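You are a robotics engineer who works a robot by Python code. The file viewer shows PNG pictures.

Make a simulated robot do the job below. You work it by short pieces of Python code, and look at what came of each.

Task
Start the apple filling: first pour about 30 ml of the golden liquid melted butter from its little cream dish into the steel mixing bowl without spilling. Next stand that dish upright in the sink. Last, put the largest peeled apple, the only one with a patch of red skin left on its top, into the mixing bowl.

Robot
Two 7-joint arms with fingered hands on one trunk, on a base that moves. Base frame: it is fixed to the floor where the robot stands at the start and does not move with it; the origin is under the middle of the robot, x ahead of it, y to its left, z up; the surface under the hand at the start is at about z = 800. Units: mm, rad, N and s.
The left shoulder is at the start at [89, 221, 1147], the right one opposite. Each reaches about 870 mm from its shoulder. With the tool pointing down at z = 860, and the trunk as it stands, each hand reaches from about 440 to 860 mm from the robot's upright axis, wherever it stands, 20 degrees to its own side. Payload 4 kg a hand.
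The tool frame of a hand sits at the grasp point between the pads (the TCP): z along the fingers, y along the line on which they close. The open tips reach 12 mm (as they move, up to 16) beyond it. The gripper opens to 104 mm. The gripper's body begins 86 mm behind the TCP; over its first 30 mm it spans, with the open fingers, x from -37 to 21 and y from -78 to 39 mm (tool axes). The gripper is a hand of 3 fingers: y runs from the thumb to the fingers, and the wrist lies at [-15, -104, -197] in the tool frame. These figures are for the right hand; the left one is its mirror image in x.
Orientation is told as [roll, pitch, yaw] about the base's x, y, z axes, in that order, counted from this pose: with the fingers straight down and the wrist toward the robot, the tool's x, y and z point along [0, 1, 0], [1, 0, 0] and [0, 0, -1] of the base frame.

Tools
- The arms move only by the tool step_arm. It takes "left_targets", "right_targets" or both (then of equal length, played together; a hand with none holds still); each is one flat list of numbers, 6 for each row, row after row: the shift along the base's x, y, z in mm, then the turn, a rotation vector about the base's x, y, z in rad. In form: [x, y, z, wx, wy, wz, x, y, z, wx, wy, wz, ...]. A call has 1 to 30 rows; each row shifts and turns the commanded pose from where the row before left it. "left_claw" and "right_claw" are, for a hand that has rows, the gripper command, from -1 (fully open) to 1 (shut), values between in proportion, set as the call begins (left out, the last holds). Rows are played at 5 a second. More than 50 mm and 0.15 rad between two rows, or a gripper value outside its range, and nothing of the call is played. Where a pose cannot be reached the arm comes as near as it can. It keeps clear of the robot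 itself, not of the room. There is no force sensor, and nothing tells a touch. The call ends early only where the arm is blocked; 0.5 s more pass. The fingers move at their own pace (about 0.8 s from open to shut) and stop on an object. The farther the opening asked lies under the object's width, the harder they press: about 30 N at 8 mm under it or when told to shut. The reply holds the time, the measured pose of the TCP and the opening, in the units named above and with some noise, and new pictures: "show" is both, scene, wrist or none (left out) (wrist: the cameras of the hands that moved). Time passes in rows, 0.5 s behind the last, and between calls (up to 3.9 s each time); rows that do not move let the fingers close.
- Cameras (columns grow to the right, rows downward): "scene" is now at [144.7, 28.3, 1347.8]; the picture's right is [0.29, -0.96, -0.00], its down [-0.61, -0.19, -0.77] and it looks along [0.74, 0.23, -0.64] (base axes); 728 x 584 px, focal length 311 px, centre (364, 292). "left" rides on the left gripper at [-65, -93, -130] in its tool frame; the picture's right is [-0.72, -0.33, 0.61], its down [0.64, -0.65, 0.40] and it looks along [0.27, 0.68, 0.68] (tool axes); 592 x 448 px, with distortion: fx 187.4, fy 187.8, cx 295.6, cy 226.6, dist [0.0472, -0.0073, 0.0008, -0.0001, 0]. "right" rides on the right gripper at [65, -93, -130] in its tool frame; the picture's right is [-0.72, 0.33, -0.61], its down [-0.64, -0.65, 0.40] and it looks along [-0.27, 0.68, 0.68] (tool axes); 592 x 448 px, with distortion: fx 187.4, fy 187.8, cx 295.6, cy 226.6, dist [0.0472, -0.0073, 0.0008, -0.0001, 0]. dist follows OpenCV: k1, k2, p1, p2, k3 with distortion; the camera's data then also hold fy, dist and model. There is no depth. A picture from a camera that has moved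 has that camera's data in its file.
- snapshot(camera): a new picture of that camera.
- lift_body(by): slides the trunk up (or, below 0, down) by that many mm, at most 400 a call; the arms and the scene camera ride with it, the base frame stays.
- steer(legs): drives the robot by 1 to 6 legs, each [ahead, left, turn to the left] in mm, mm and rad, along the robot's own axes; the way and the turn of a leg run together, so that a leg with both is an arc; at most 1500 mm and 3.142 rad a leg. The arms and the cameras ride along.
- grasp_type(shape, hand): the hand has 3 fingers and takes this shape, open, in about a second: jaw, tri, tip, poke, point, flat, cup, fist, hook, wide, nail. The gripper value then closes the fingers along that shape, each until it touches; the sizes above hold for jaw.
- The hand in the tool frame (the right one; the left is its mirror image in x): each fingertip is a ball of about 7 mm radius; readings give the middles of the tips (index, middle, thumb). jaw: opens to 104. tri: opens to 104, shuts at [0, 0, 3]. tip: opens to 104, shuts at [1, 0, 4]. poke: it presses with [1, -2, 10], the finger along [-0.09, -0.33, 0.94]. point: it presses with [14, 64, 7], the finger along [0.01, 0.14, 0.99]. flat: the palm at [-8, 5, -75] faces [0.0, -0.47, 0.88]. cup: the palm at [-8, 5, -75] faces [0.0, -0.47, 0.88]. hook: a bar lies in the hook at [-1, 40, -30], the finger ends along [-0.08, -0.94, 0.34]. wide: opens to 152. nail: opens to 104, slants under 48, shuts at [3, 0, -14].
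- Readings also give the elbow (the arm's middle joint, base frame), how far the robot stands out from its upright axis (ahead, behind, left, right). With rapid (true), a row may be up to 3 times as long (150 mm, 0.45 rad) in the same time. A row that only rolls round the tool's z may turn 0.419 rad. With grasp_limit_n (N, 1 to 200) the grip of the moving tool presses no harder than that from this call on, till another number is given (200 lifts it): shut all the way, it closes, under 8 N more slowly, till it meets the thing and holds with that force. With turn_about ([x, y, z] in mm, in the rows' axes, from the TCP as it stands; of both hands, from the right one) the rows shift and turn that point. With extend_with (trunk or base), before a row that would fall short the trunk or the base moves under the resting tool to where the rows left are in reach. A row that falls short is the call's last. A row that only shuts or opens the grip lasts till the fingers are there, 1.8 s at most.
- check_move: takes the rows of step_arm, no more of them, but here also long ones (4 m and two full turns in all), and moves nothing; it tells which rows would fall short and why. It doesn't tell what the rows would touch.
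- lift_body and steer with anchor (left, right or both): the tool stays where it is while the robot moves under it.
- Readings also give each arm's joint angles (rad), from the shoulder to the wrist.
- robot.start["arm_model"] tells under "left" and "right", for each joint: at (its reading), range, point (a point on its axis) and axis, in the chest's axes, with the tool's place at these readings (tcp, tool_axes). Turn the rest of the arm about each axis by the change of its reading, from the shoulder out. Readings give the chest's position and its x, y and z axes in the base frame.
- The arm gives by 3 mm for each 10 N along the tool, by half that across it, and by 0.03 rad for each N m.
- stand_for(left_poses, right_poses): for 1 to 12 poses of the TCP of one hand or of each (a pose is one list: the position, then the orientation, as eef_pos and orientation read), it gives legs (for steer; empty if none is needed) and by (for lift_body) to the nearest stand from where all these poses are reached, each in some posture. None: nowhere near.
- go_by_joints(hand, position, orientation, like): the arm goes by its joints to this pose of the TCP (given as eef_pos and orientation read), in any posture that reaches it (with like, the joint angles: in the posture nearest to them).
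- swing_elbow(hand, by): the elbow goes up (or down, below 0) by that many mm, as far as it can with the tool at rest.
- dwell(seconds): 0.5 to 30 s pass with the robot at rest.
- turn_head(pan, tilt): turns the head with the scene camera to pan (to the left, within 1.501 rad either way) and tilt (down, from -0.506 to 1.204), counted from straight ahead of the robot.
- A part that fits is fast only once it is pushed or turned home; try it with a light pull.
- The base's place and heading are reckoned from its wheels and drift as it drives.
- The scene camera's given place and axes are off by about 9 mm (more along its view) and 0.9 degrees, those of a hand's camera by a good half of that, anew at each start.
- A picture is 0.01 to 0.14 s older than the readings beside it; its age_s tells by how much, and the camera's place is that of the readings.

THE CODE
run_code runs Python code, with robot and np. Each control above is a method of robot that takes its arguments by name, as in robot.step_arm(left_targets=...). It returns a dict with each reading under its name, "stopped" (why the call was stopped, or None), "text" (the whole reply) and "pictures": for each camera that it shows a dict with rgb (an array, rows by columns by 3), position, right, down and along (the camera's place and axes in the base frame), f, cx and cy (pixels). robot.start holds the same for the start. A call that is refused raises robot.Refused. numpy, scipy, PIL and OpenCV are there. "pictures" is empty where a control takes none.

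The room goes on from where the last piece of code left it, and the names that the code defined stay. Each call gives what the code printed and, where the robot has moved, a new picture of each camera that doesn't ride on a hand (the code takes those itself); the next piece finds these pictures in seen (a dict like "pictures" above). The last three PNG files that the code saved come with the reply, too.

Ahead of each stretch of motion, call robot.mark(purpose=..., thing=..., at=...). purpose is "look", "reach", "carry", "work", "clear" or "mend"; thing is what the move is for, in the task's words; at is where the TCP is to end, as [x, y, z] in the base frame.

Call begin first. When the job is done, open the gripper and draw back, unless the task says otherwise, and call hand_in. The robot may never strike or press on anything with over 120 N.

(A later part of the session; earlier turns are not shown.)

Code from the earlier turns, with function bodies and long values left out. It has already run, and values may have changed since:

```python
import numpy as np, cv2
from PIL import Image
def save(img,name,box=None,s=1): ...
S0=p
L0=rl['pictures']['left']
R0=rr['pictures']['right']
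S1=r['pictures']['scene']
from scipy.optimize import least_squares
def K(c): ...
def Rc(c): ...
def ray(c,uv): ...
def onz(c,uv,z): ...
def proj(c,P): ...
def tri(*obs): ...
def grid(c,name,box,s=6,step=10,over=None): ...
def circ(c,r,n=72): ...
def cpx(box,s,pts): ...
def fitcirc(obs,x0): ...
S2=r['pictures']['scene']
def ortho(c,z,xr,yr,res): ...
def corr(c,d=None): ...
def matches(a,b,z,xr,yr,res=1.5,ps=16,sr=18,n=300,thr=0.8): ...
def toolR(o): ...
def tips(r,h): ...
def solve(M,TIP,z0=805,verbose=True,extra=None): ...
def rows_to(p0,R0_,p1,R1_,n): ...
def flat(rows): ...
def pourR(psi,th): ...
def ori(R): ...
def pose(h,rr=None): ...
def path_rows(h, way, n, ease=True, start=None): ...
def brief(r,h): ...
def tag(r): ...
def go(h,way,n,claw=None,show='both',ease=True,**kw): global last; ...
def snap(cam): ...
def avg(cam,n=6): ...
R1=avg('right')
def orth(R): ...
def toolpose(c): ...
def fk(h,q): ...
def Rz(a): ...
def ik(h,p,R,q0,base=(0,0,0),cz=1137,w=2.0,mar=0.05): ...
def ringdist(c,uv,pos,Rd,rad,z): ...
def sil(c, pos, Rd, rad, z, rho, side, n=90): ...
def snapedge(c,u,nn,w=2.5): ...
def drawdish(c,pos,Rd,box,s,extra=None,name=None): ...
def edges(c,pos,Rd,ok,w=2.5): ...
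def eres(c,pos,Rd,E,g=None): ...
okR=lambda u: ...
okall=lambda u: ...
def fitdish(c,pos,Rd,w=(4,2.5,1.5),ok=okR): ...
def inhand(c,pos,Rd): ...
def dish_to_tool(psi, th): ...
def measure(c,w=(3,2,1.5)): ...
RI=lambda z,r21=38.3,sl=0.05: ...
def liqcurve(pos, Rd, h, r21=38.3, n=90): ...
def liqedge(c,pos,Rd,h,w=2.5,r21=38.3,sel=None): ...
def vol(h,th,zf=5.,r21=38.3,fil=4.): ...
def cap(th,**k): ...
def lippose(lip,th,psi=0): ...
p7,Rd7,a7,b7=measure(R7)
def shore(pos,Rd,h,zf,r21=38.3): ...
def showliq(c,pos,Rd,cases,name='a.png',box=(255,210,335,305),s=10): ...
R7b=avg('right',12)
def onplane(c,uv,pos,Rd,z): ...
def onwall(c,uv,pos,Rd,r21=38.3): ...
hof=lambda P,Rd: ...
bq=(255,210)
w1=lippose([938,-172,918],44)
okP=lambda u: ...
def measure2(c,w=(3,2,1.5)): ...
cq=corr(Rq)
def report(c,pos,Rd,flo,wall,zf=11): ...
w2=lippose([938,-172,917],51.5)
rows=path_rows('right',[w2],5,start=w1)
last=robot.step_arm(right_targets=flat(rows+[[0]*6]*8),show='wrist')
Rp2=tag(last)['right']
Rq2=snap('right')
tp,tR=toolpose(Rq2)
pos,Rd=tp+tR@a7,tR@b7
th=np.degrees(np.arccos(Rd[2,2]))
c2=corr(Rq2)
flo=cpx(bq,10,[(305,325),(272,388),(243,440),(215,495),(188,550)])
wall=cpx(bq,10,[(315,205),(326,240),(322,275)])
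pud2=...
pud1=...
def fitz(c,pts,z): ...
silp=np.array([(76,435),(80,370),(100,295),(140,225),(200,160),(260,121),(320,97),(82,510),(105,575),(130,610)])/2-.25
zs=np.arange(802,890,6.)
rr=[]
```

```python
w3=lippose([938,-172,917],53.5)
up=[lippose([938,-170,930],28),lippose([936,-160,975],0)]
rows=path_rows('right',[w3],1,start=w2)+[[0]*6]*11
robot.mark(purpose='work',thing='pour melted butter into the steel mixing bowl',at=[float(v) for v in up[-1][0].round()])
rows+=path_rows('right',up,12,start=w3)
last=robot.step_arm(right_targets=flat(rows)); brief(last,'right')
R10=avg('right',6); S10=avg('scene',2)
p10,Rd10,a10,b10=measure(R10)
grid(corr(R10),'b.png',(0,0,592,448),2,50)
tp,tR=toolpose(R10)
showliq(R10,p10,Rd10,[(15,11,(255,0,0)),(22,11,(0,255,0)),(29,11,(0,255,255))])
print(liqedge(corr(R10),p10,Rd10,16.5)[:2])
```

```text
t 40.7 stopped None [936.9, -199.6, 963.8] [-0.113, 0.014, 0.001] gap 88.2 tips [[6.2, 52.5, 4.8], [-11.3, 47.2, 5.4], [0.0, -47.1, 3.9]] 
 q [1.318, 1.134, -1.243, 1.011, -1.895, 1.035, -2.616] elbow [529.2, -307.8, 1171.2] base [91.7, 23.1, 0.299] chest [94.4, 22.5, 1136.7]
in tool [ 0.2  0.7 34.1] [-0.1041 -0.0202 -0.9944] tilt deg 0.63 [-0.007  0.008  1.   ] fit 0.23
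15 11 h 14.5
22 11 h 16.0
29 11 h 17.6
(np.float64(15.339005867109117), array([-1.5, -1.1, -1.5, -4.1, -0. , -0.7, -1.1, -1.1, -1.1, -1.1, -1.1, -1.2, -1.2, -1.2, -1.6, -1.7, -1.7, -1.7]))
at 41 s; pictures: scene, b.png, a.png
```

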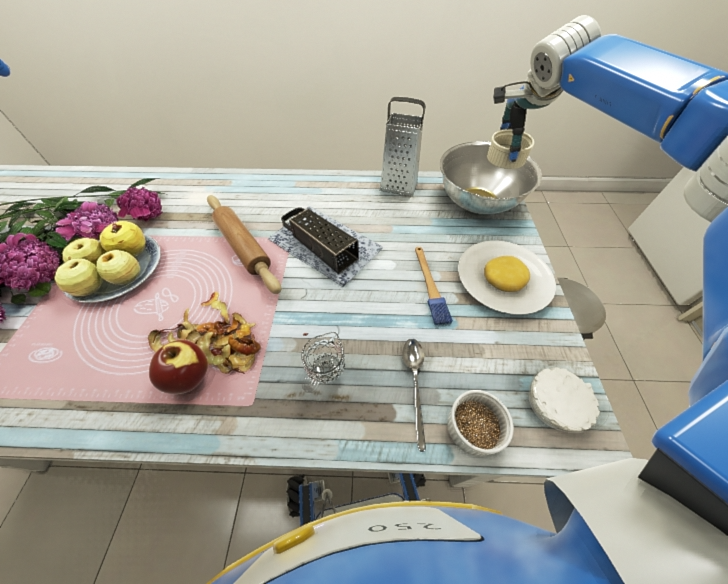

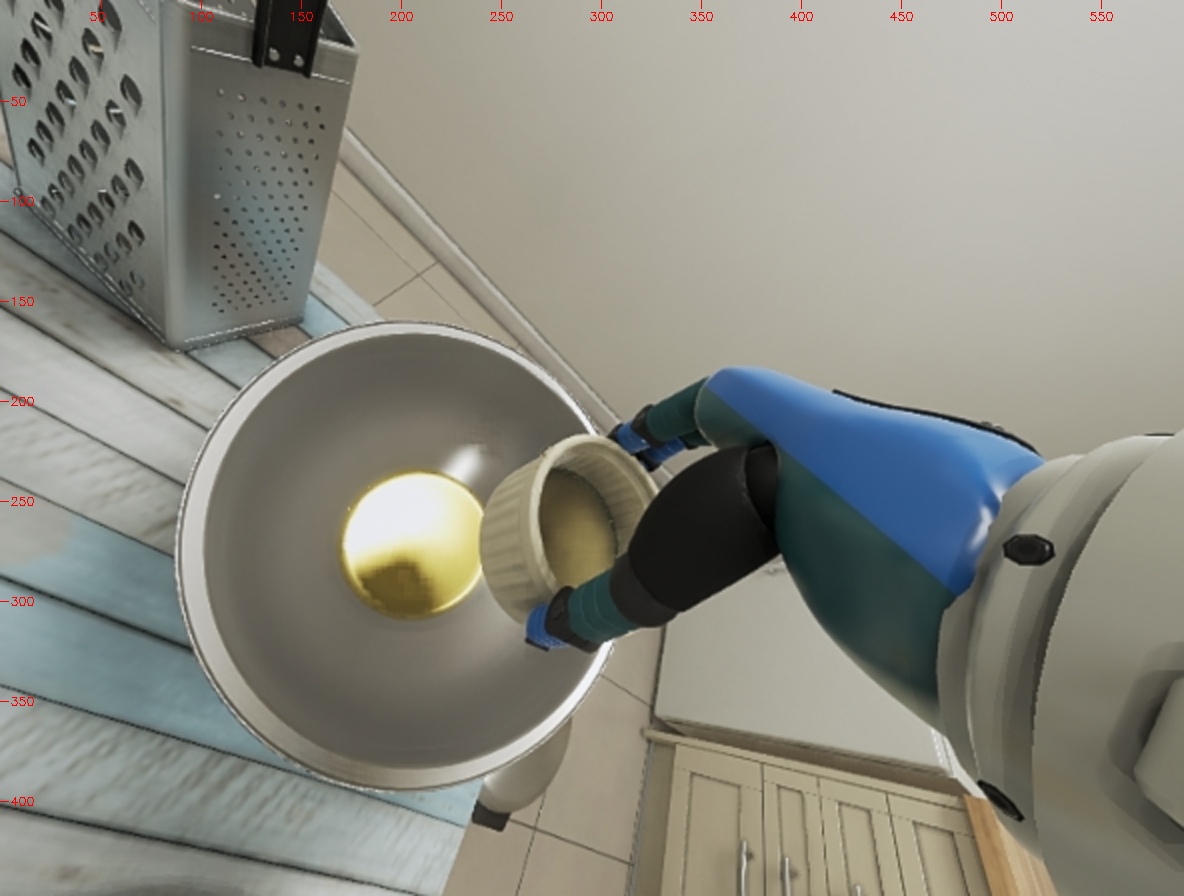

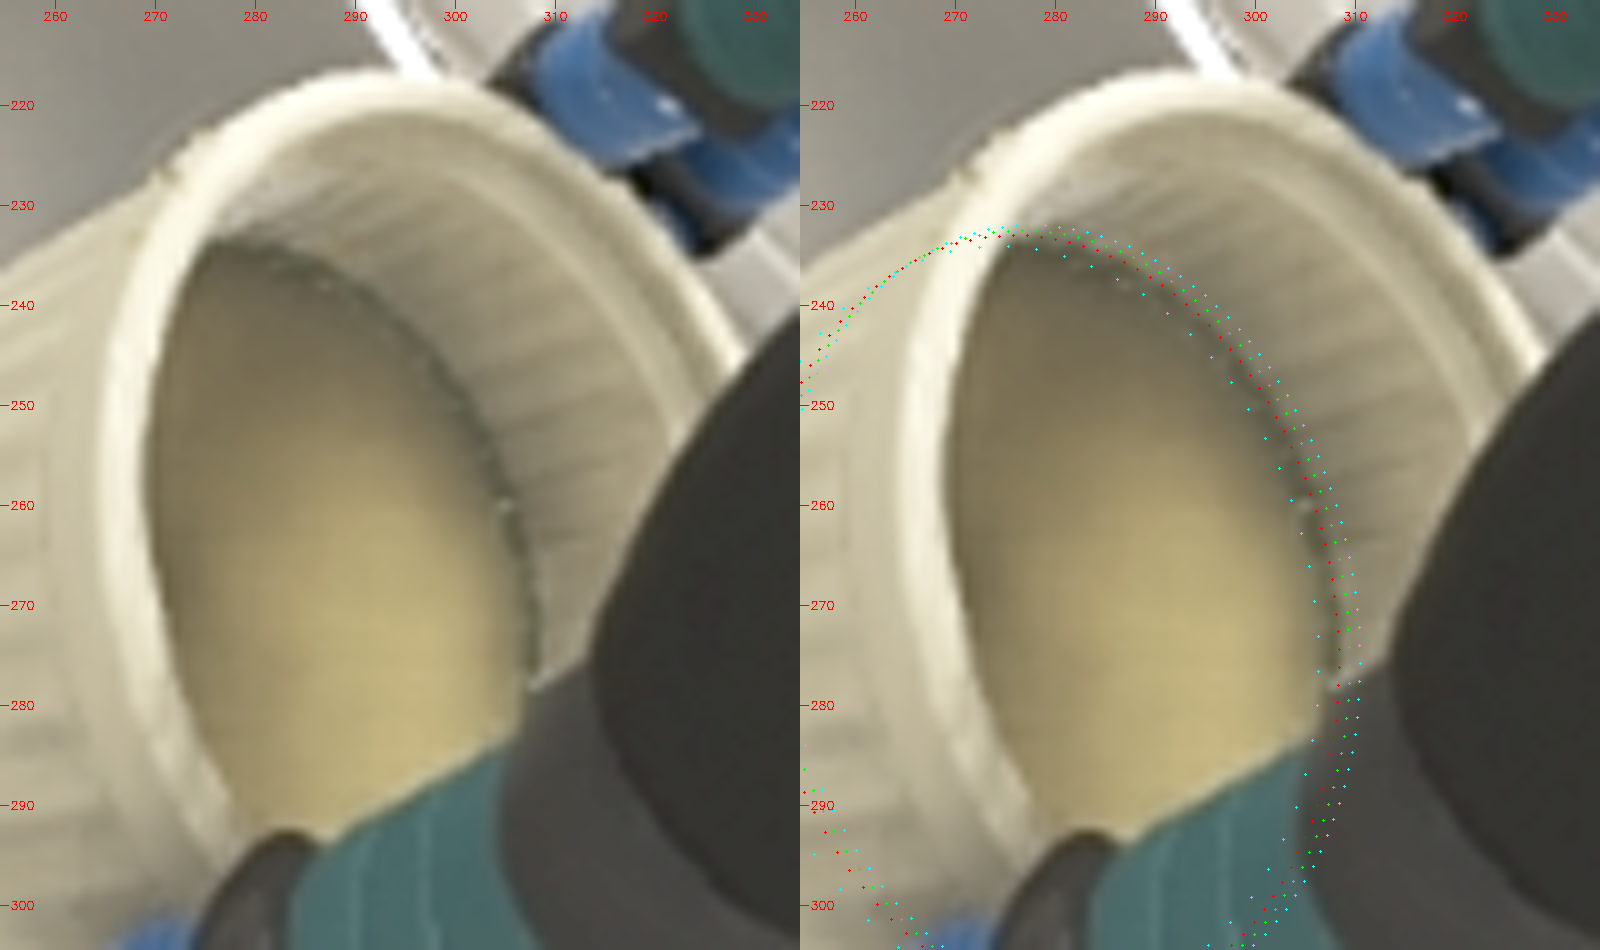

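```python
pdt,Rdt=a10,b10
c1=corr(S1)
print('floor cab',onz(c1,[(180,341),(250,350),(258,356),(560,393),(680,418),(0,420),(160,308)],0).round(0).tolist())
print('floor cab S2',onz(corr(S2),[(564,247),(570,246),(700,388),(560,236)],0).round(0).tolist())
print('counter corner',tri((corr(S2),(681,66)),(corr(R0),(437,341))))
for z in (860,900,920):
    print(z,'basin',onz(c1,[(369,220),(465,226.5),(461,207.5),(379,203.5)],z).round(0).tolist(),'counter edge',onz(c1,[(335,232),(480,243),(600,250)],z).round(0).tolist(),'tap',onz(c1,(419.5,202),z).round(0))
print('bin',onz(c1,[(240,474),(215,480)],0).round(0))
save(R10['rgb'],'a.png',(300,300,592,448),4)
```

```text
floor cab [[1785.0, -1385.0, 0.0], [1262.0, -1436.0, 0.0], [1177.0, -1398.0, 0.0], [-639.0, -1596.0, 0.0], [-1197.0, -1583.0, 0.0], [2186.0, -602.0, 0.0], [2265.0, -1686.0, 0.0]]
floor cab S2 [[1175.0, -1413.0, 0.0], [1176.0, -1453.0, 0.0], [301.0, -1513.0, 0.0], [1264.0, -1442.0, 0.0]]
counter corner (array([ 827.3, -899.1, 1055. ]), [array([ 0.6, -0.5]), array([-0.4, -0.2])])
860 basin [[525.0, -1733.0, 860.0], [13.0, -1761.0, 860.0], [39.0, -2143.0, 860.0], [556.0, -2099.0, 860.0]] counter edge [[635.0, -1493.0, 860.0], [-54.0, -1533.0, 860.0], [-550.0, -1588.0, 860.0]] tap [  307. -2211.   860.]
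900 basin [[490.0, -1606.0, 900.0], [19.0, -1632.0, 900.0], [43.0, -1985.0, 900.0], [520.0, -1944.0, 900.0]] counter edge [[592.0, -1385.0, 900.0], [-43.0, -1422.0, 900.0], [-501.0, -1472.0, 900.0]] tap [  289. -2047.   900.]
920 basin [[473.0, -1543.0, 920.0], [21.0, -1567.0, 920.0], [44.0, -1905.0, 920.0], [501.0, -1866.0, 920.0]] counter edge [[571.0, -1331.0, 920.0], [-38.0, -1366.0, 920.0], [-476.0, -1415.0, 920.0]] tap [  281. -1965.   920.]
bin [[ 825. -703.    0.]
 [ 914. -651.    0.]]
at 41 s; pictures: a.png
```

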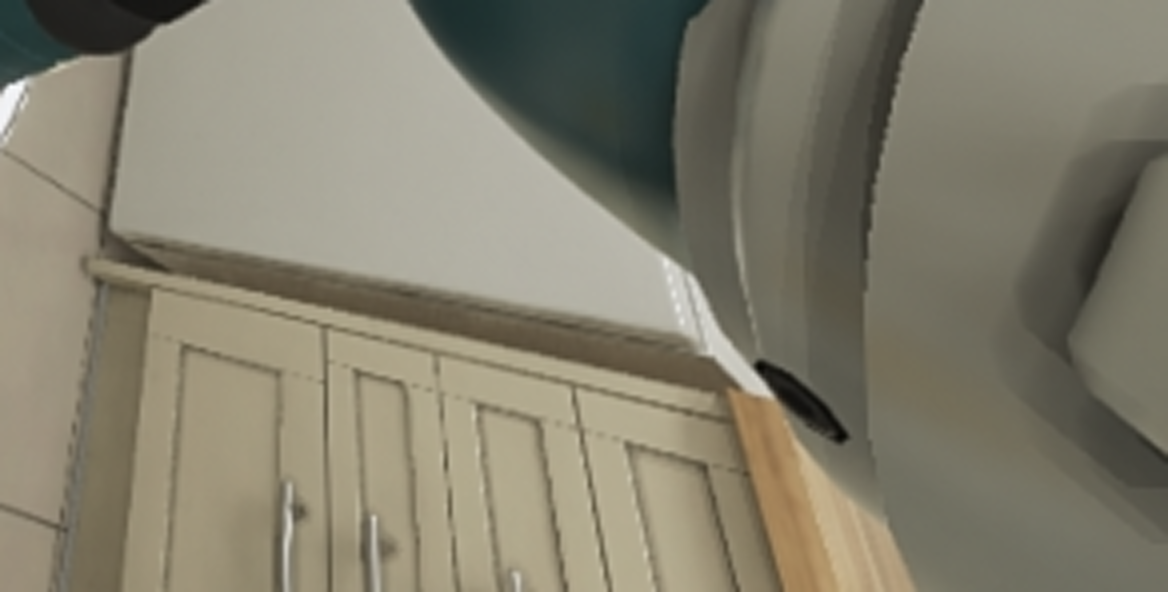

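```python
def leg_to(a,b):
    d=Rz(-a[2])[:2,:2]@(np.array(b[:2],float)-a[:2]); w=b[2]-a[2]
    if abs(w)<1e-6: return [float(d[0]),float(d[1]),0.]
    A=np.array([[np.sin(w),-(1-np.cos(w))],[1-np.cos(w),np.sin(w)]])/w
    v=np.linalg.solve(A,d); return [float(v[0]),float(v[1]),float(w)]
def sim(a,legs):
    out=[np.array(a,float)]
    for l in legs:
        for _ in range(50):
            p=out[-1].copy(); p[:2]+=Rz(p[2]+l[2]/100)[:2,:2]@np.array(l[:2])/50; p[2]+=l[2]/50; out.append(p)
    return np.array(out)
def seg(a,b,n=30): return np.linspace(a,b,n)
LEG=np.r_[seg((357,-243),(360,-314)),seg((357,-243),(425,-240)),seg((360,-314),(430,-310))]
TOP=np.r_[seg((319,-348),(225,1300),120),seg((319,-348),(1060,-305))]
def clear(path):
    m1=[];m2=[];back=[]
    for p in path:
        q=(LEG-p[:2])@Rz(p[2])[:2,:2]; d=np.maximum(abs(q)-[308,246],0); m1.append(np.hypot(*d.T).min())
        m2.append(np.hypot(*(TOP-p[:2]).T).min())
        back.append((p[:2]+np.array([[308,246],[308,-246],[-308,246],[-308,-246]])@Rz(p[2])[:2,:2].T)[:,0].min())
    return np.round(m1)[::10],np.round(m2)[::10],round(min(back))
B0=np.array(last['robot x, y, heading'])
W=[B0,np.array([-110,-20,0.0]),np.array([-50,-640,-1.15]),np.array([290,-1050,-1.51])]
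legs=[leg_to(W[i],W[i+1]) for i in range(3)]; print(np.round(legs,2)); print(clear(sim(B0,legs)))
ims=[ortho(corr(c),0,(-1200,1200),(-1700,1300),5)[0] for c in (S0,S1,S2,R1,L0,R0)]
for im in ims:
    for p in sim(B0,legs)[::15]:
        q=p[:2]+np.array([[308,246],[308,-246],[-308,-246],[-308,246]])@Rz(p[2])[:2,:2].T
        cv2.polylines(im,[np.c_[(1300-q[:,1])/5,(1200-q[:,0])/5].astype('i4')],True,(255,0,0),1)
Image.fromarray(np.vstack([np.hstack(ims[:3]),np.hstack(ims[3:])])).save('a.png')
```

```text
[[-206.64  -12.62   -0.3 ]
 [ 409.74 -515.62   -1.15]
 [ 481.85  233.68   -0.36]]
(array([ 86.,  72.,  53.,  56., 104., 159., 105.,   5.,  30., 166., 261., 201., 152., 206., 311., 422.]), array([206., 246., 286., 327., 368., 410., 347., 312., 307., 364., 471., 465., 491., 544., 616., 703.]), -418)
at 41 s; pictures: a.png
```

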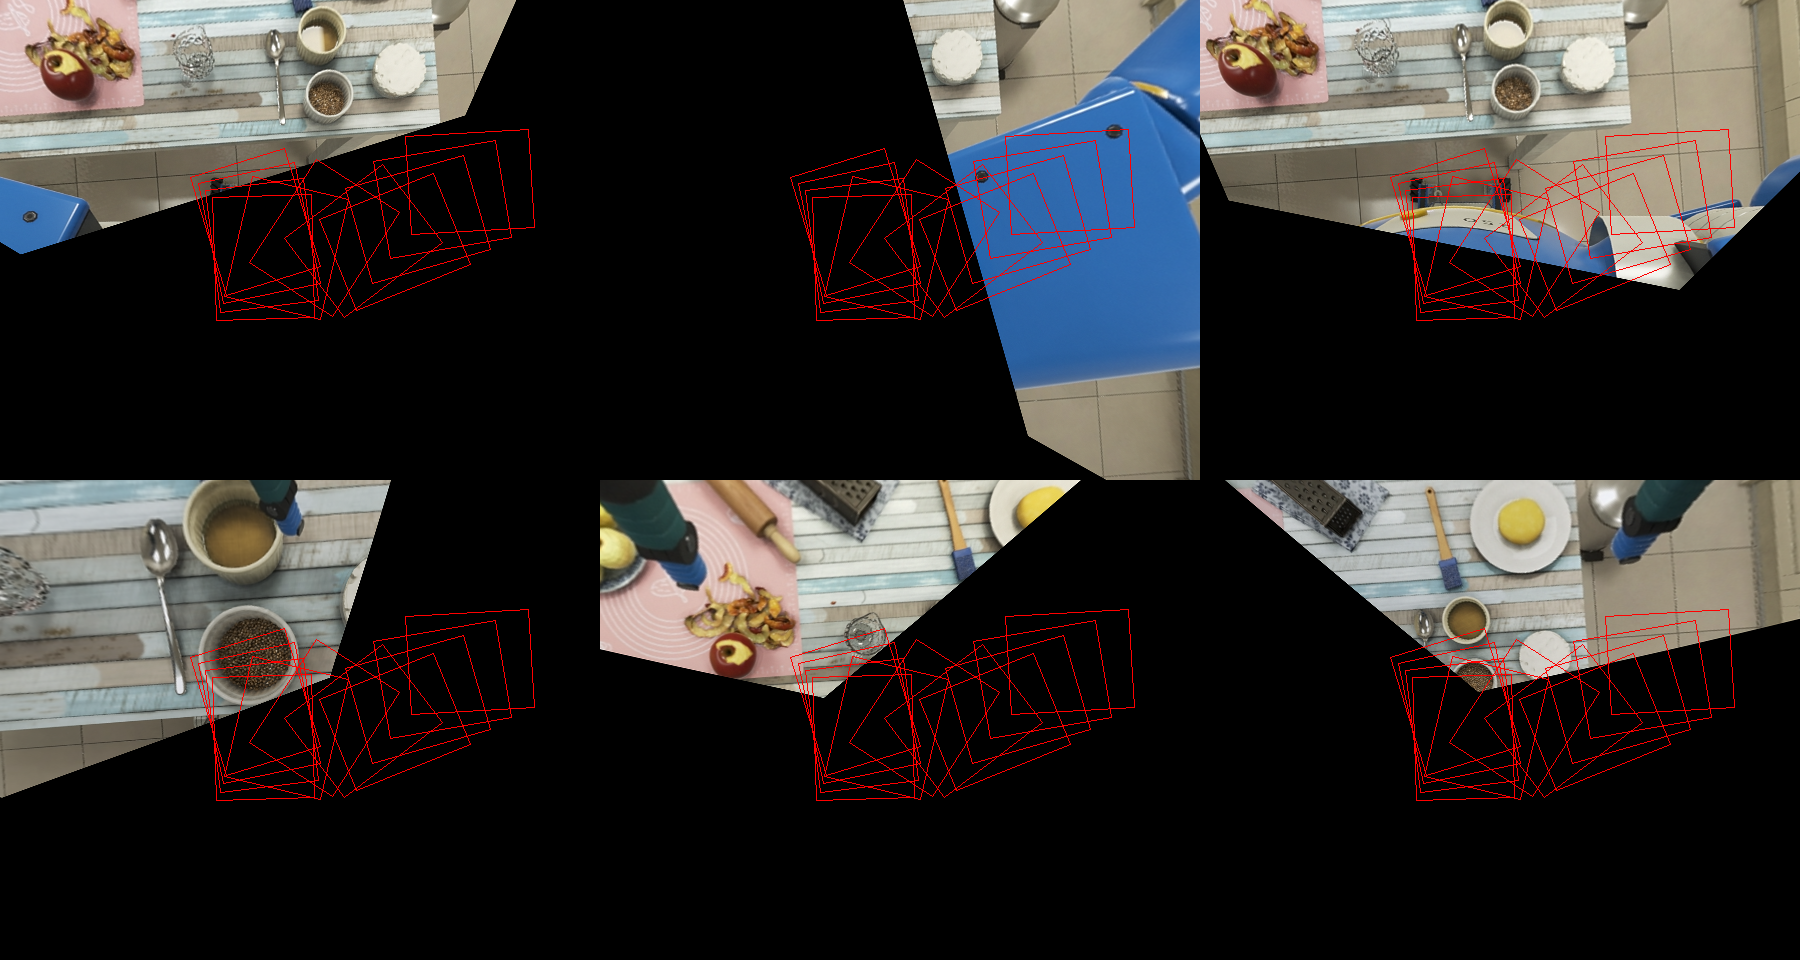

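```python
def clr(path):
    m=[]
    for p in path:
        q=(LEG-p[:2])@Rz(p[2])[:2,:2]; d=np.maximum(abs(q)-[308,246],0); m.append(np.hypot(*d.T).min())
    return np.array(m)
for w1_,w2_ in [((-150,-20,0.0),(-110,-450,-1.1)),((-170,-20,-0.1),(-130,-420,-1.2)),((-190,0,-0.2),(-110,-420,-1.25)),((-150,10,0.1),(-150,-420,-1.0)),((-200,10,-0.3),(-90,-450,-1.3))]:
    W=[B0,np.array(w1_),np.array(w2_),np.array([290,-1050,-1.51])]
    legs=[leg_to(W[i],W[i+1]) for i in range(3)]; P=sim(B0,legs); m=clr(P)
    print(w1_,w2_,np.round(legs,2).tolist(),[round(m[i*50:(i+1)*50+1].min()) for i in range(3)],clear(P)[2],clear(P)[1].min())
```

```text
(-150, -20, 0.0) (-110, -450, -1.1) [[-246.34, -6.64, -0.3], [272.38, -363.74, -1.1], [688.82, 229.95, -0.41]] [53, 31, 98] -469 206.0
(-170, -20, -0.1) (-130, -420, -1.2) [[-266.45, -17.0, -0.4], [288.23, -309.6, -1.1], [708.15, 276.47, -0.31]] [45, 55, 96] -501 206.0
(-190, 0, -0.2) (-110, -420, -1.25) [[-285.45, -9.23, -0.5], [354.46, -273.72, -1.05], [696.38, 274.04, -0.26]] [44, 56, 89] -541 206.0
(-150, 10, 0.1) (-150, -420, -1.0) [[-239.9, 35.12, -0.2], [196.81, -407.42, -1.1], [743.53, 225.01, -0.51]] [80, 58, 100] -523 206.0
(-200, 10, -0.3) (-90, -450, -1.3) [[-296.1, -13.45, -0.6], [424.07, -251.94, -1.0], [655.69, 276.27, -0.21]] [40, 52, 90] -567 206.0
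at 41 s; pictures: none, as the robot has not moved
```

```python
W=[B0,np.array([-170,25,0.1]),np.array([-200,-480,-0.95]),np.array([290,-1050,-1.51])]
legs=[leg_to(W[i],W[i+1]) for i in range(3)]; P=sim(B0,legs); m=clr(P)
print(np.round(legs,2).tolist(),[round(m[i*50:(i+1)*50+1].min()) for i in range(3)],clear(P)[2])
assert m.min()>75
Rt,_=dish_to_tool(np.degrees(B0[2])-12,0)
tg=np.r_[B0[:2]+Rz(B0[2])[:2,:2]@[540,-330],1015]
robot.mark(purpose='carry',thing='little cream dish to the sink',at=[140,-1810,745])
p_,R_=pose('right')
pp=go('right',[(tg,Rt)],9,show=None)
assert last['stopped'] is None
last=robot.steer(legs=legs[:2]); brief(last,'right')
last=robot.turn_head(pan=0.0,tilt=0.68); S11=avg('scene',3); R11=avg('right',3)
p11,Rd11,a11,b11=measure(R11)
grid(corr(S11),'a.png',(0,0,728,584),2,50); grid(corr(R11),'b.png',(0,0,592,448),2,50);
```

```text
[[-256.56, 53.81, -0.2], [189.48, -494.87, -1.05], [710.24, 274.88, -0.56]] [86, 91, 133] -579
t 43.0 stopped None [704.0, -131.8, 1014.5] [-0.108, 0.025, 0.081] gap 89.3 tips [[6.0, 52.8, 5.3], [-11.3, 47.2, 5.4], [0.0, -47.1, 3.9]] 
 q [1.307, 1.613, -1.157, 2.122, -1.939, 1.306, -2.049] elbow [431.7, -410.9, 1224.6] base [91.6, 23.1, 0.299] chest [94.6, 22.2, 1136.2]
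t 48.1 stopped None [-132.3, -1106.8, 1013.2] [-0.108, 0.023, -1.144] gap 89.3 tips [[6.0, 52.8, 5.3], [-11.3, 47.2, 5.4], [0.0, -47.7, 4.0]] 
 q [1.306, 1.616, -1.157, 2.124, -1.939, 1.295, -2.054] elbow [-481.2, -941.4, 1221.7] base [-190.6, -474.3, -0.926] chest [-189.3, -479.6, 1136.2]
in tool [ 0.6  0.5 34.6] [-0.1167 -0.0158 -0.993 ] tilt deg 0.75 [-0.006 -0.011  1.   ] fit 0.22
at 49 s; pictures: scene, a.png, b.png
```

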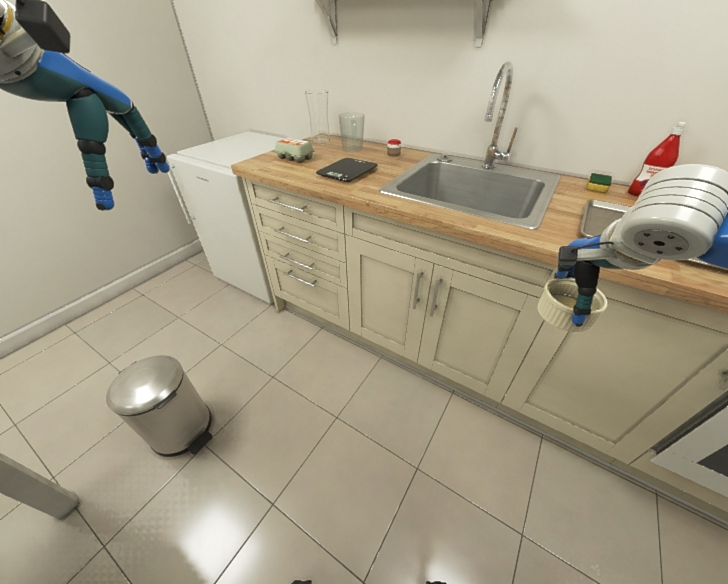

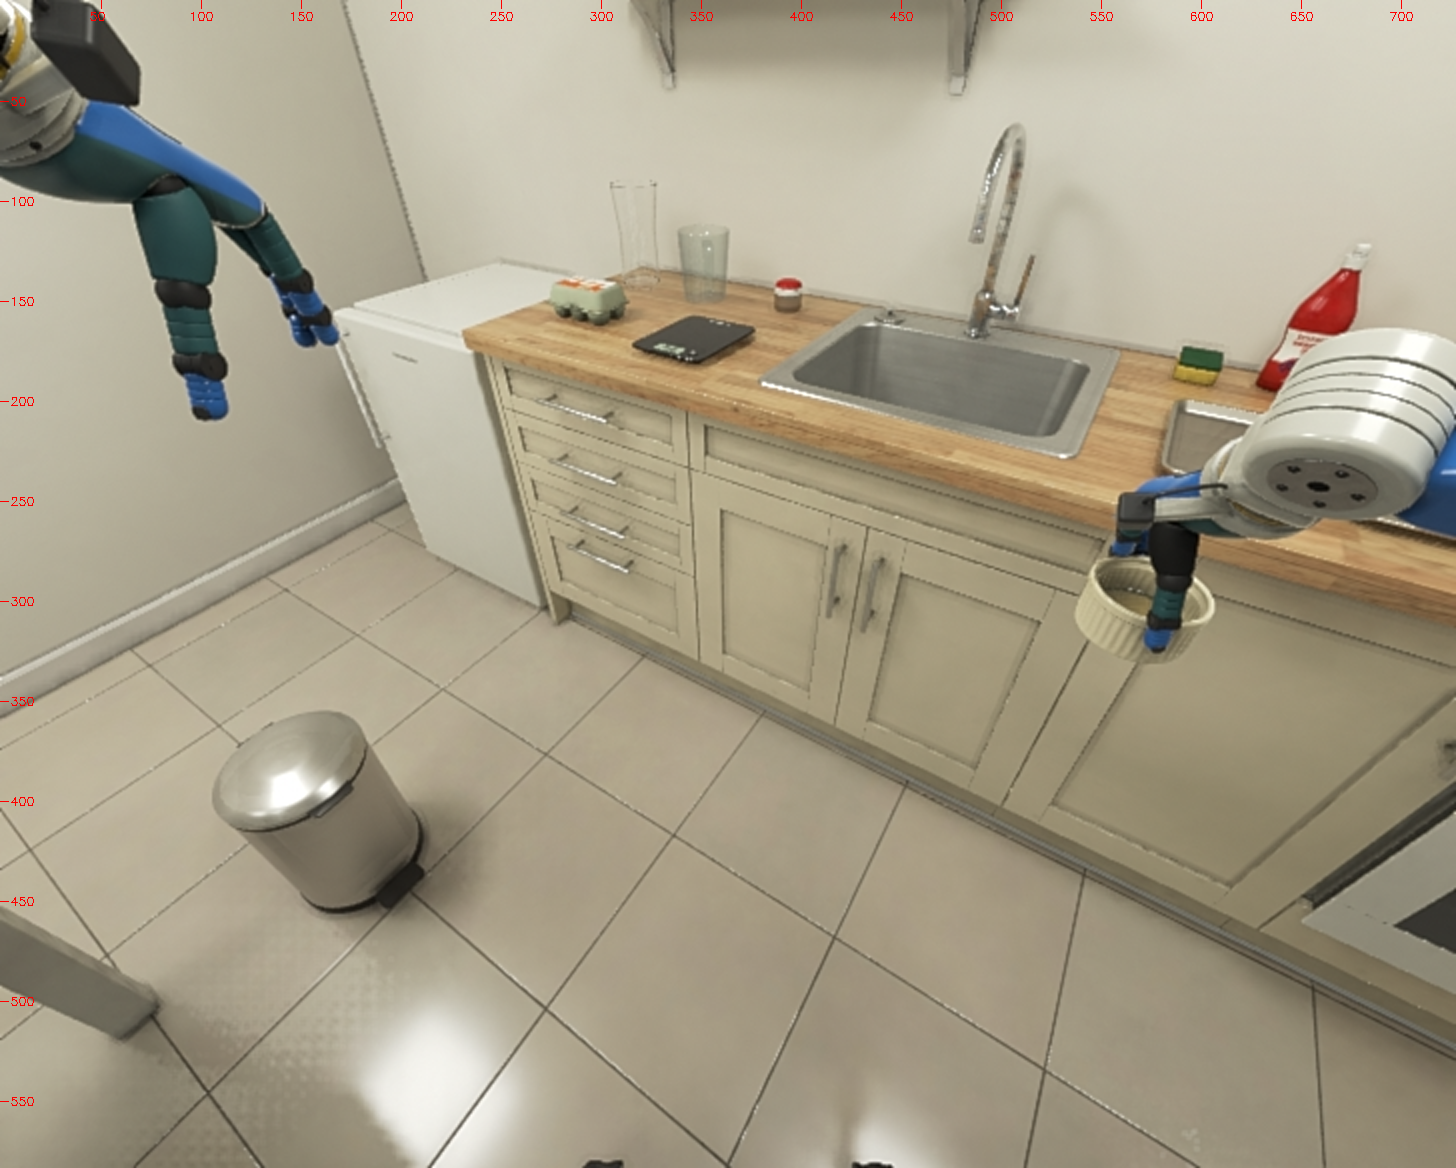

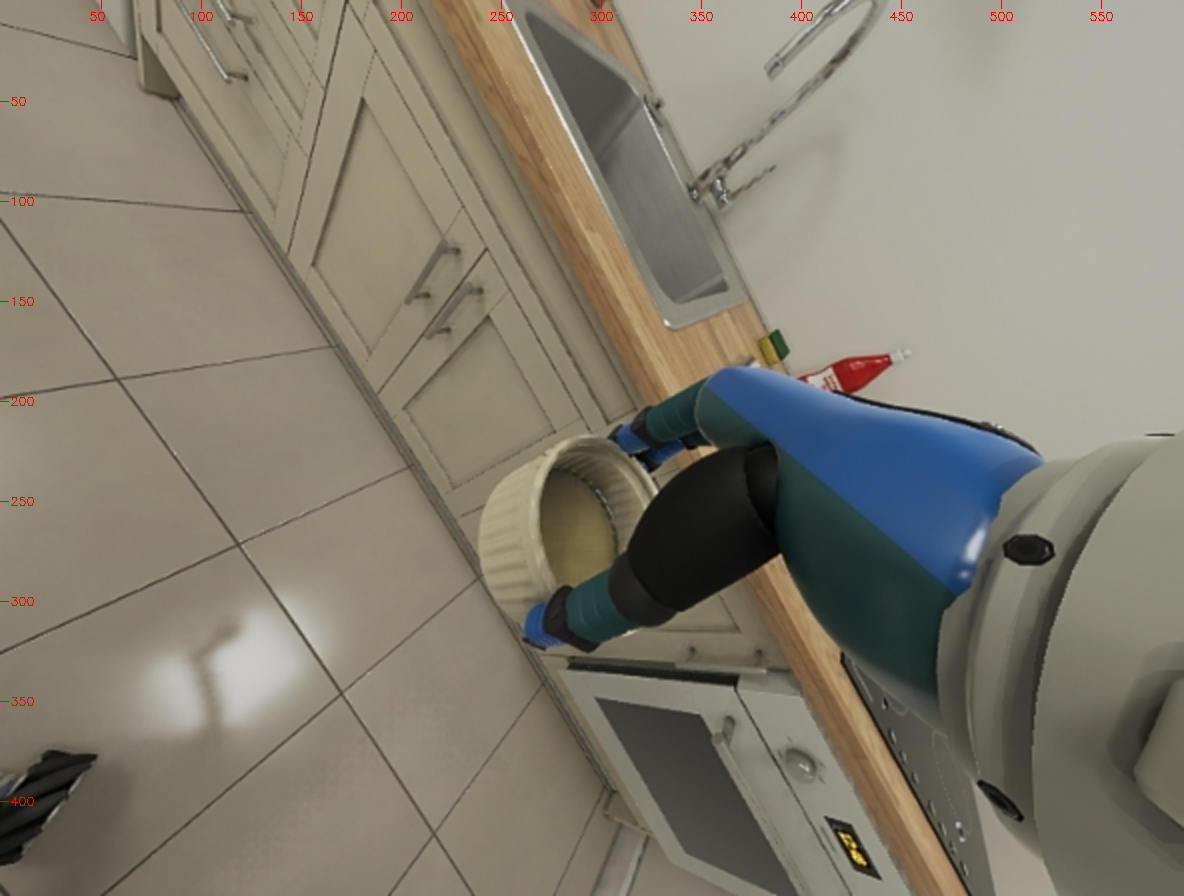

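```python
cs,cr=corr(S11),corr(R11)
h2=lambda x,y:(x/2-.25,y/2-.25)
for nm,a,b in [('sink FR',h2(1075,457),h2(672,330)),('sink BR',h2(1119,350),h2(748,300)),('tap base',h2(977,335),h2(695,196)),('spout',h2(976,241),h2(770,73)),('lever',h2(1032,257),h2(775,167)),('handle top L',h2(840,543),h2(443,241)),('handle bot L',h2(829,616),h2(407,303)),('side foot',h2(557,623),h2(141,90)),('plug',h2(889,311),h2(658,103))]:
    print(nm,tri((cs,a),(cr,b)))
for z in (890,900):
    print(z,'rim',onz(cs,[h2(761,384),h2(1075,457),h2(1119,350),h2(866,307)],z).round(0).tolist(),'basin',onz(cs,[h2(793,378),h2(1050,436),h2(1090,366),h2(855,321)],z).round(0).tolist(),'edge',onz(cs,[h2(464,331),h2(750,410),h2(1080,505),h2(1450,610)],z).round(0).tolist())
print('tap top',tri((cs,h2(1015,124)),(corr(S1),(424,136))))
print('leg',onz(cs,[h2(122,1038),h2(158,1005)],0).round(0),'bin',onz(cs,[h2(393,907),h2(424,875),h2(330,912)],0).round(0))
grid(cs,'a.png',(370,50,570,240),6,10);
```

```text
sink FR (array([   -2.6, -1543.3,   910.1]), [array([-0.5,  0.4]), array([0.5, 0.1])])
sink BR (array([   48. , -2101.5,   893.9]), [array([ 0., -0.]), array([-0., -0.])])
tap base (array([  296.8, -1964. ,   912.9]), [array([ 0.5, -0.4]), array([-0.5, -0. ])])
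spout (array([  283.3, -1775.1,  1119.5]), [array([ 0.1, -0. ]), array([-0.1, -0. ])])
lever (array([  238. , -1987.5,  1063.2]), [array([ 0.4, -0.2]), array([-0.3, -0.1])])
handle top L (array([  272.1, -1388.5,   718.2]), [array([0.2, 1.6]), array([ 0.9, -1.7])])
handle bot L (array([  282.1, -1404.1,   535.3]), [array([0.1, 0.3]), array([ 0.1, -0.4])])
side foot (array([ 1158.8, -1365.9,    32.1]), [array([0.2, 0.8]), array([ 0.2, -1.1])])
plug (array([  492.1, -1941.9,   928.9]), [array([-0.2,  0.2]), array([ 0.3, -0. ])])
890 rim [[543.0, -1529.0, 890.0], [1.0, -1589.0, 890.0], [49.0, -2114.0, 890.0], [605.0, -2062.0, 890.0]] basin [[510.0, -1589.0, 890.0], [51.0, -1637.0, 890.0], [75.0, -1987.0, 890.0], [576.0, -1954.0, 890.0]] edge [[1246.0, -1374.0, 890.0], [494.0, -1427.0, 890.0], [-40.0, -1454.0, 890.0], [-420.0, -1477.0, 890.0]]
900 rim [[529.0, -1510.0, 900.0], [-1.0, -1568.0, 900.0], [46.0, -2082.0, 900.0], [590.0, -2031.0, 900.0]] basin [[497.0, -1568.0, 900.0], [48.0, -1615.0, 900.0], [71.0, -1957.0, 900.0], [562.0, -1925.0, 900.0]] edge [[1217.0, -1357.0, 900.0], [481.0, -1409.0, 900.0], [-41.0, -1436.0, 900.0], [-413.0, -1458.0, 900.0]]
tap top (array([  268. , -1785.1,  1277.5]), [array([ 0. , -0.1]), array([-0.,  0.])])
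leg [[ 988. -183.    0.]
 [ 996. -242.    0.]] bin [[ 807. -608.    0.]
 [ 816. -685.    0.]
 [ 903. -523.    0.]]
at 49 s; pictures: a.png
```

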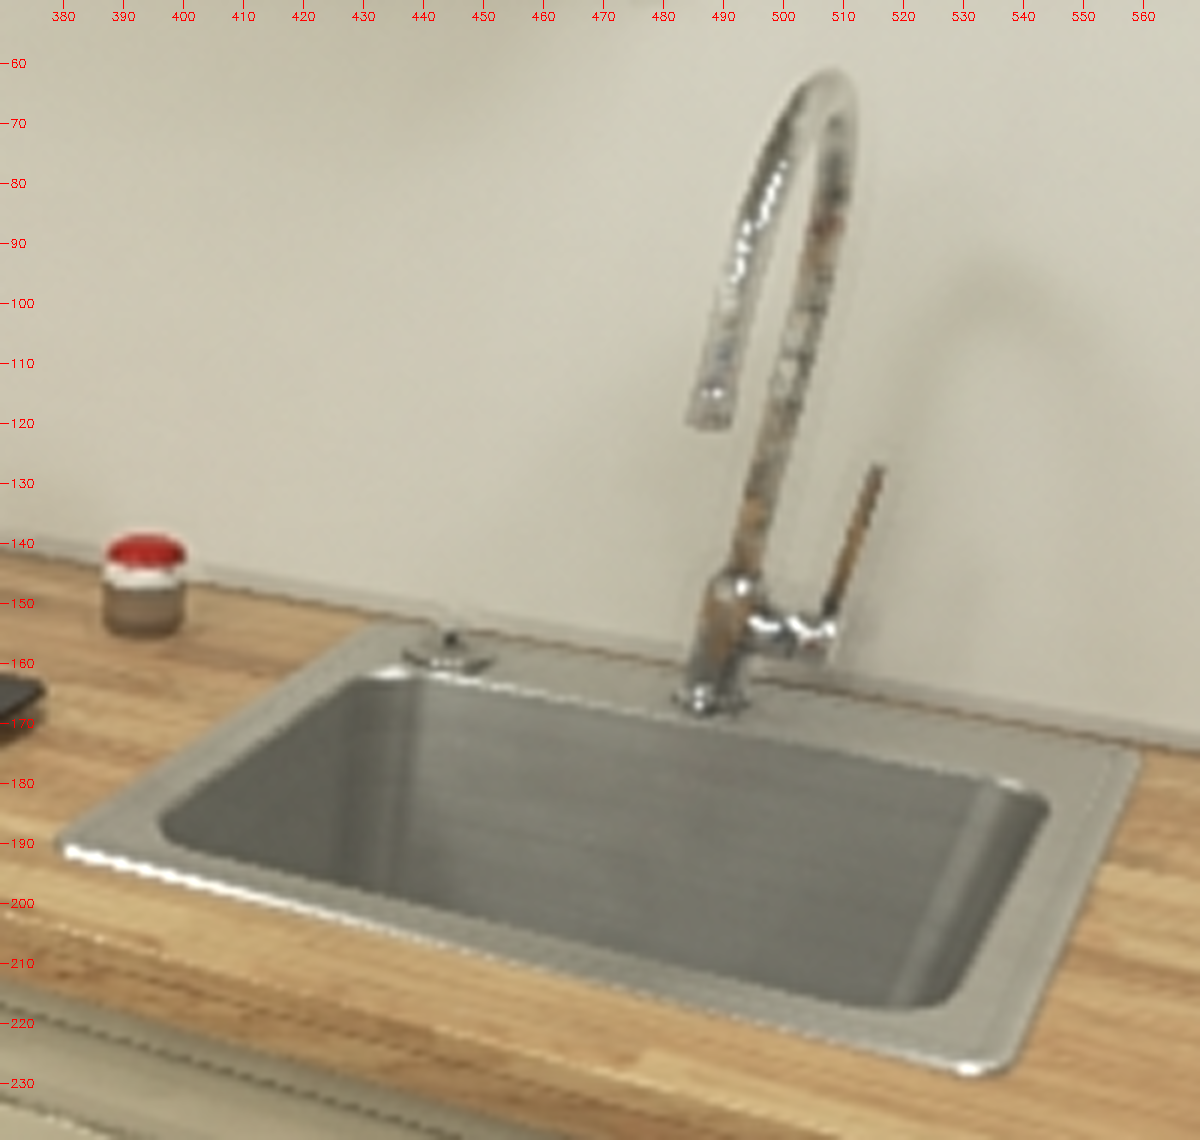

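```python
B1=np.array(last['robot x, y, heading'])
l=leg_to(B1,np.array([300,-1065,-1.515])); P=sim(B1,[l]); print(l,clr(P).min())
cn=np.concatenate([p[:2]+np.array([[308,246],[308,-246],[-308,246],[-308,-246]])@Rz(p[2])[:2,:2].T for p in P])
print('front margin',(cn[:,1]-(-1440+(cn[:,0]-280)*0.06)).min(),'bin',np.hypot(*(cn-[810,-640]).T).min())
last=robot.steer(legs=[l]); brief(last,'right')
S12=avg('scene',4); R12=avg('right',4)
p12,Rd12,a12,b12=measure(R12)
grid(corr(S12),'a.png',(0,0,728,584),2,50); grid(corr(R12),'b.png',(0,0,592,448),2,50);
```

```text
[733.9663845686694, 261.56600709002703, -0.5889999999999999] 127.55083571229284
front margin 64.22688975972687 bin 300.06821560613287
t 53.6 stopped None [-12.2, -1608.0, 1015.3] [-0.107, 0.023, -1.735] gap 89.2 tips [[6.0, 52.8, 5.3], [-11.1, 46.8, 4.9], [-0.2, -46.3, 3.8]] 
 q [1.306, 1.618, -1.157, 2.126, -1.939, 1.295, -2.054] elbow [-213.4, -1275.6, 1224.1] base [292.0, -1049.3, -1.525] chest [290.4, -1057.1, 1135.7]
in tool [ 0.6  1.8 35.6] [-0.1299 -0.0297 -0.9911] tilt deg 1.43 [-0.022  0.012  1.   ] fit 0.26
at 54 s; pictures: scene, a.png, b.png
```

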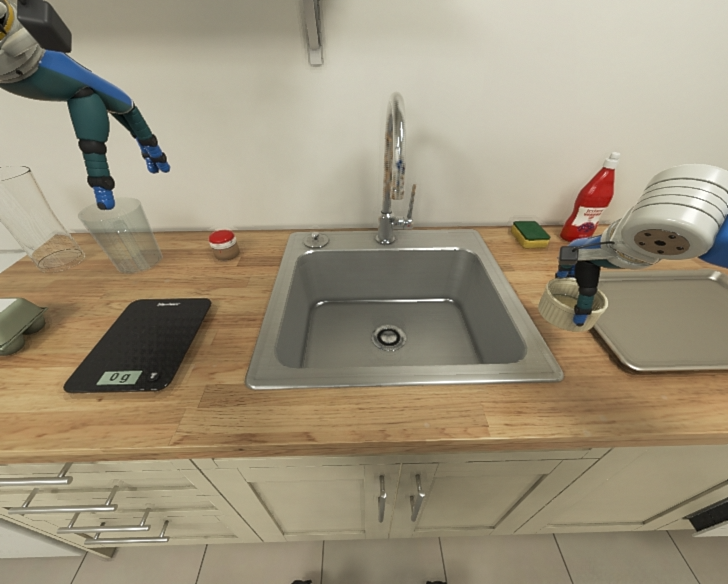

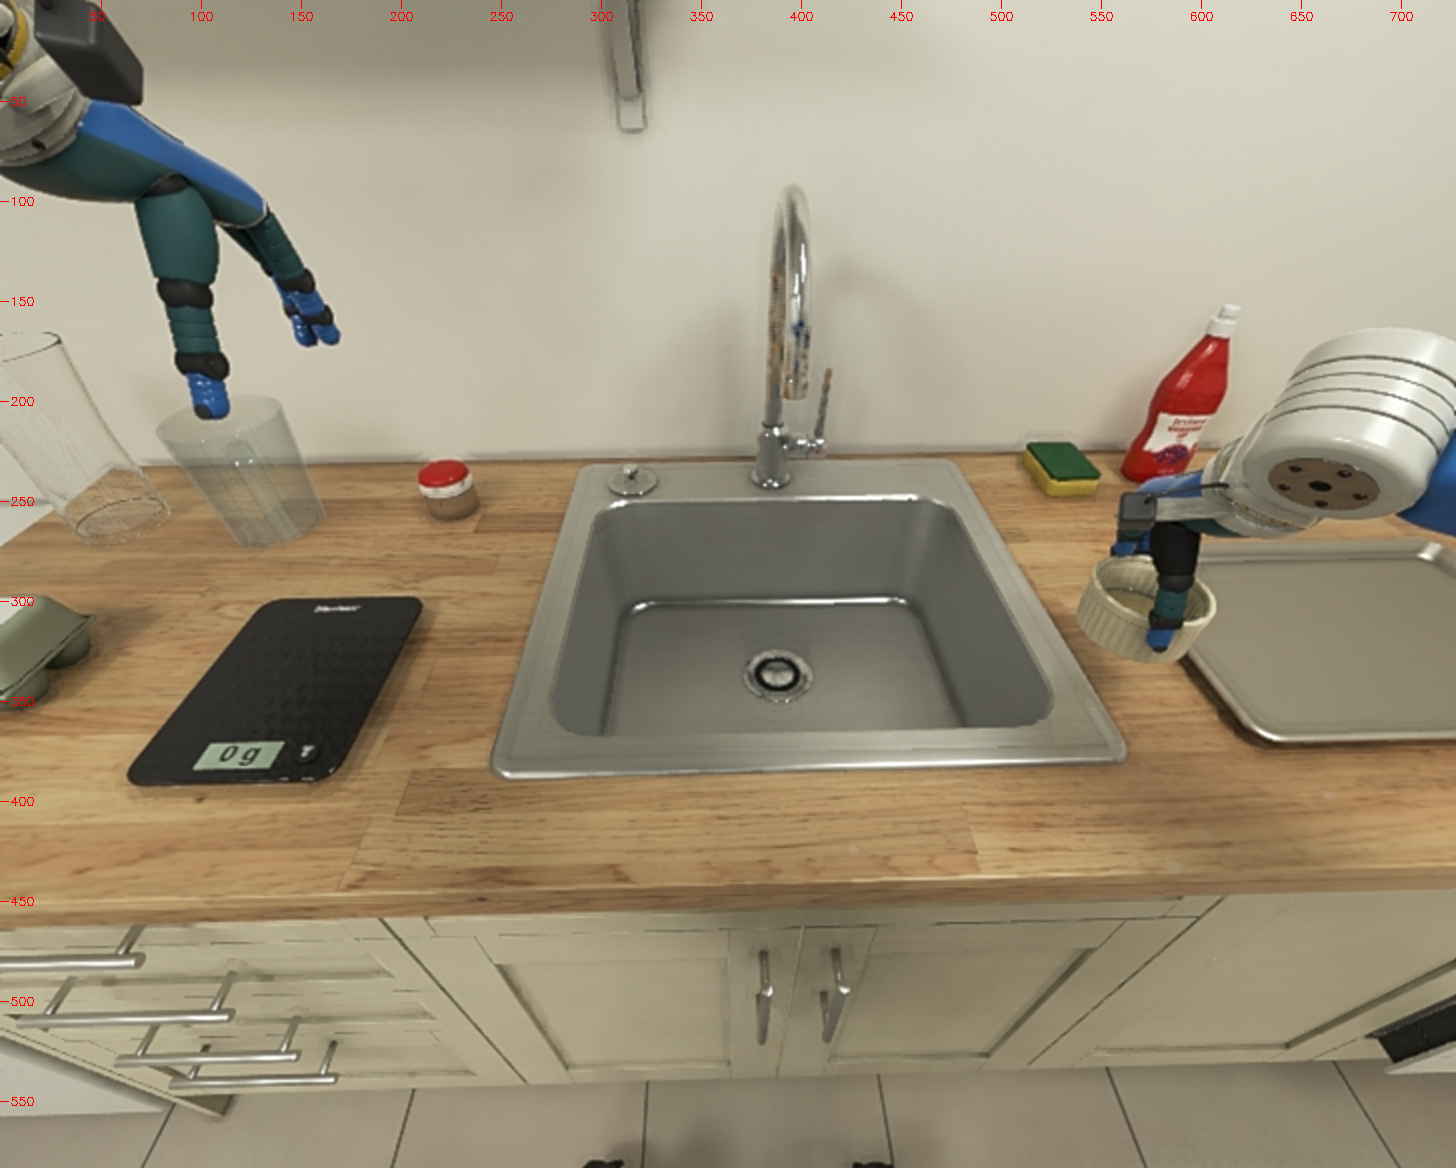

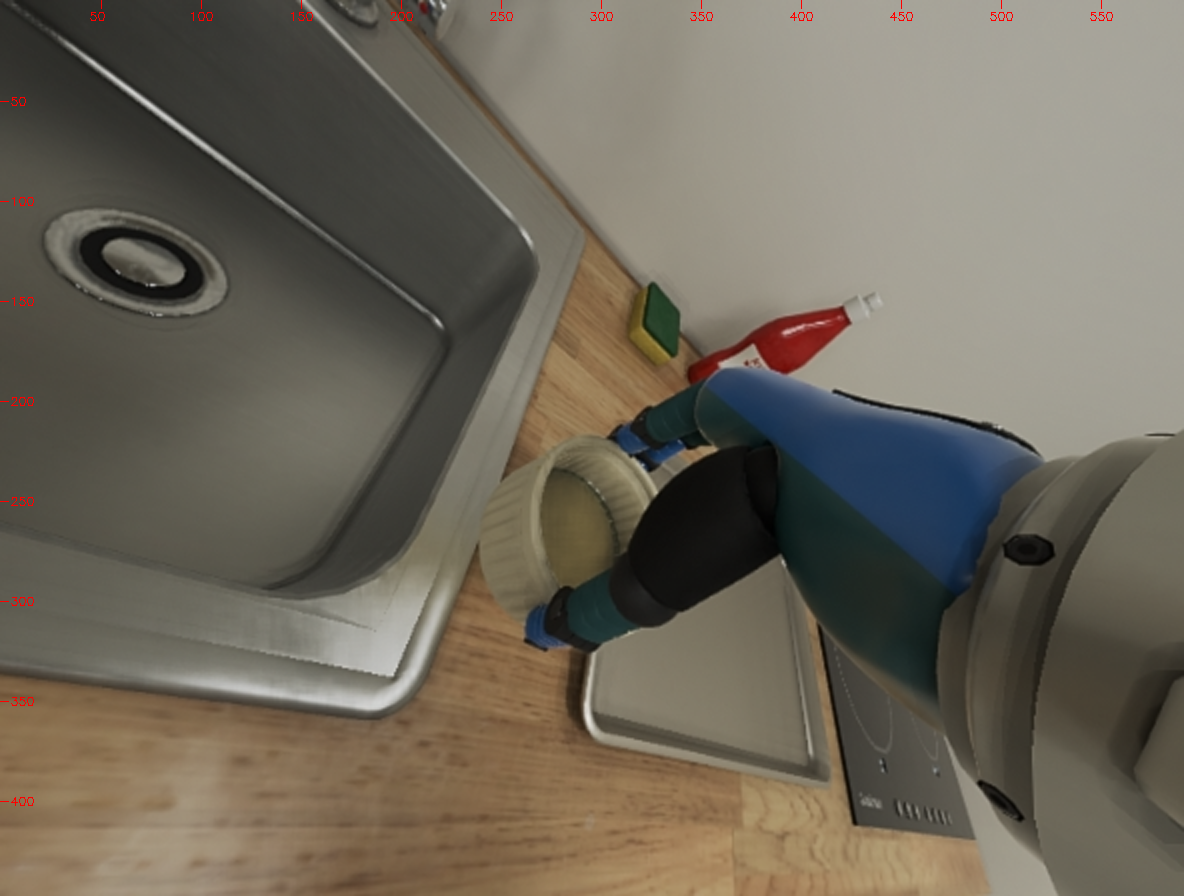

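```python
cs,cr=corr(S12),corr(R12)
a=grid(cs,None,(365,315,415,360),16,10); b=grid(cr,None,(12,85,122,175),8,10)
Image.fromarray(np.hstack([a,b])).save('a.png')
for nm,u,v in [('drain',h2(777,674),h2(144,263)),('FR',h2(1122,760),h2(398,710)),('sponge',h2(1099,476),h2(672,357)),('floorBR',h2(912,603),h2(443,335))]:
    print(nm,tri((cs,u),(cr,v)))
m=matches(S12,R12,900,(-250,300),(-1900,-1430),res=1.2,sr=14,n=200,thr=.7)
P=np.array([tri((cs,u),(cr,v))[0] for u,v in m]); print(len(m),np.percentile(P[:,2],[25,50,75]) if len(m) else None)
```

```text
drain (array([  272.8, -1746.4,   749.3]), [array([0.1, 0.1]), array([ 0. , -0.3])])
FR (array([   -5.5, -1523. ,   912.1]), [array([0.2, 0. ]), array([-0.2, -0.2])])
sponge (array([ -155.5, -1975.2,   918.9]), [array([-0.9,  0.5]), array([0.9, 0.2])])
floorBR (array([   85.3, -1864.5,   774.6]), [array([0.2, 0.4]), array([ 0.1, -0.5])])
41 [914.7 919.8 924.4]
at 54 s; pictures: a.png
```

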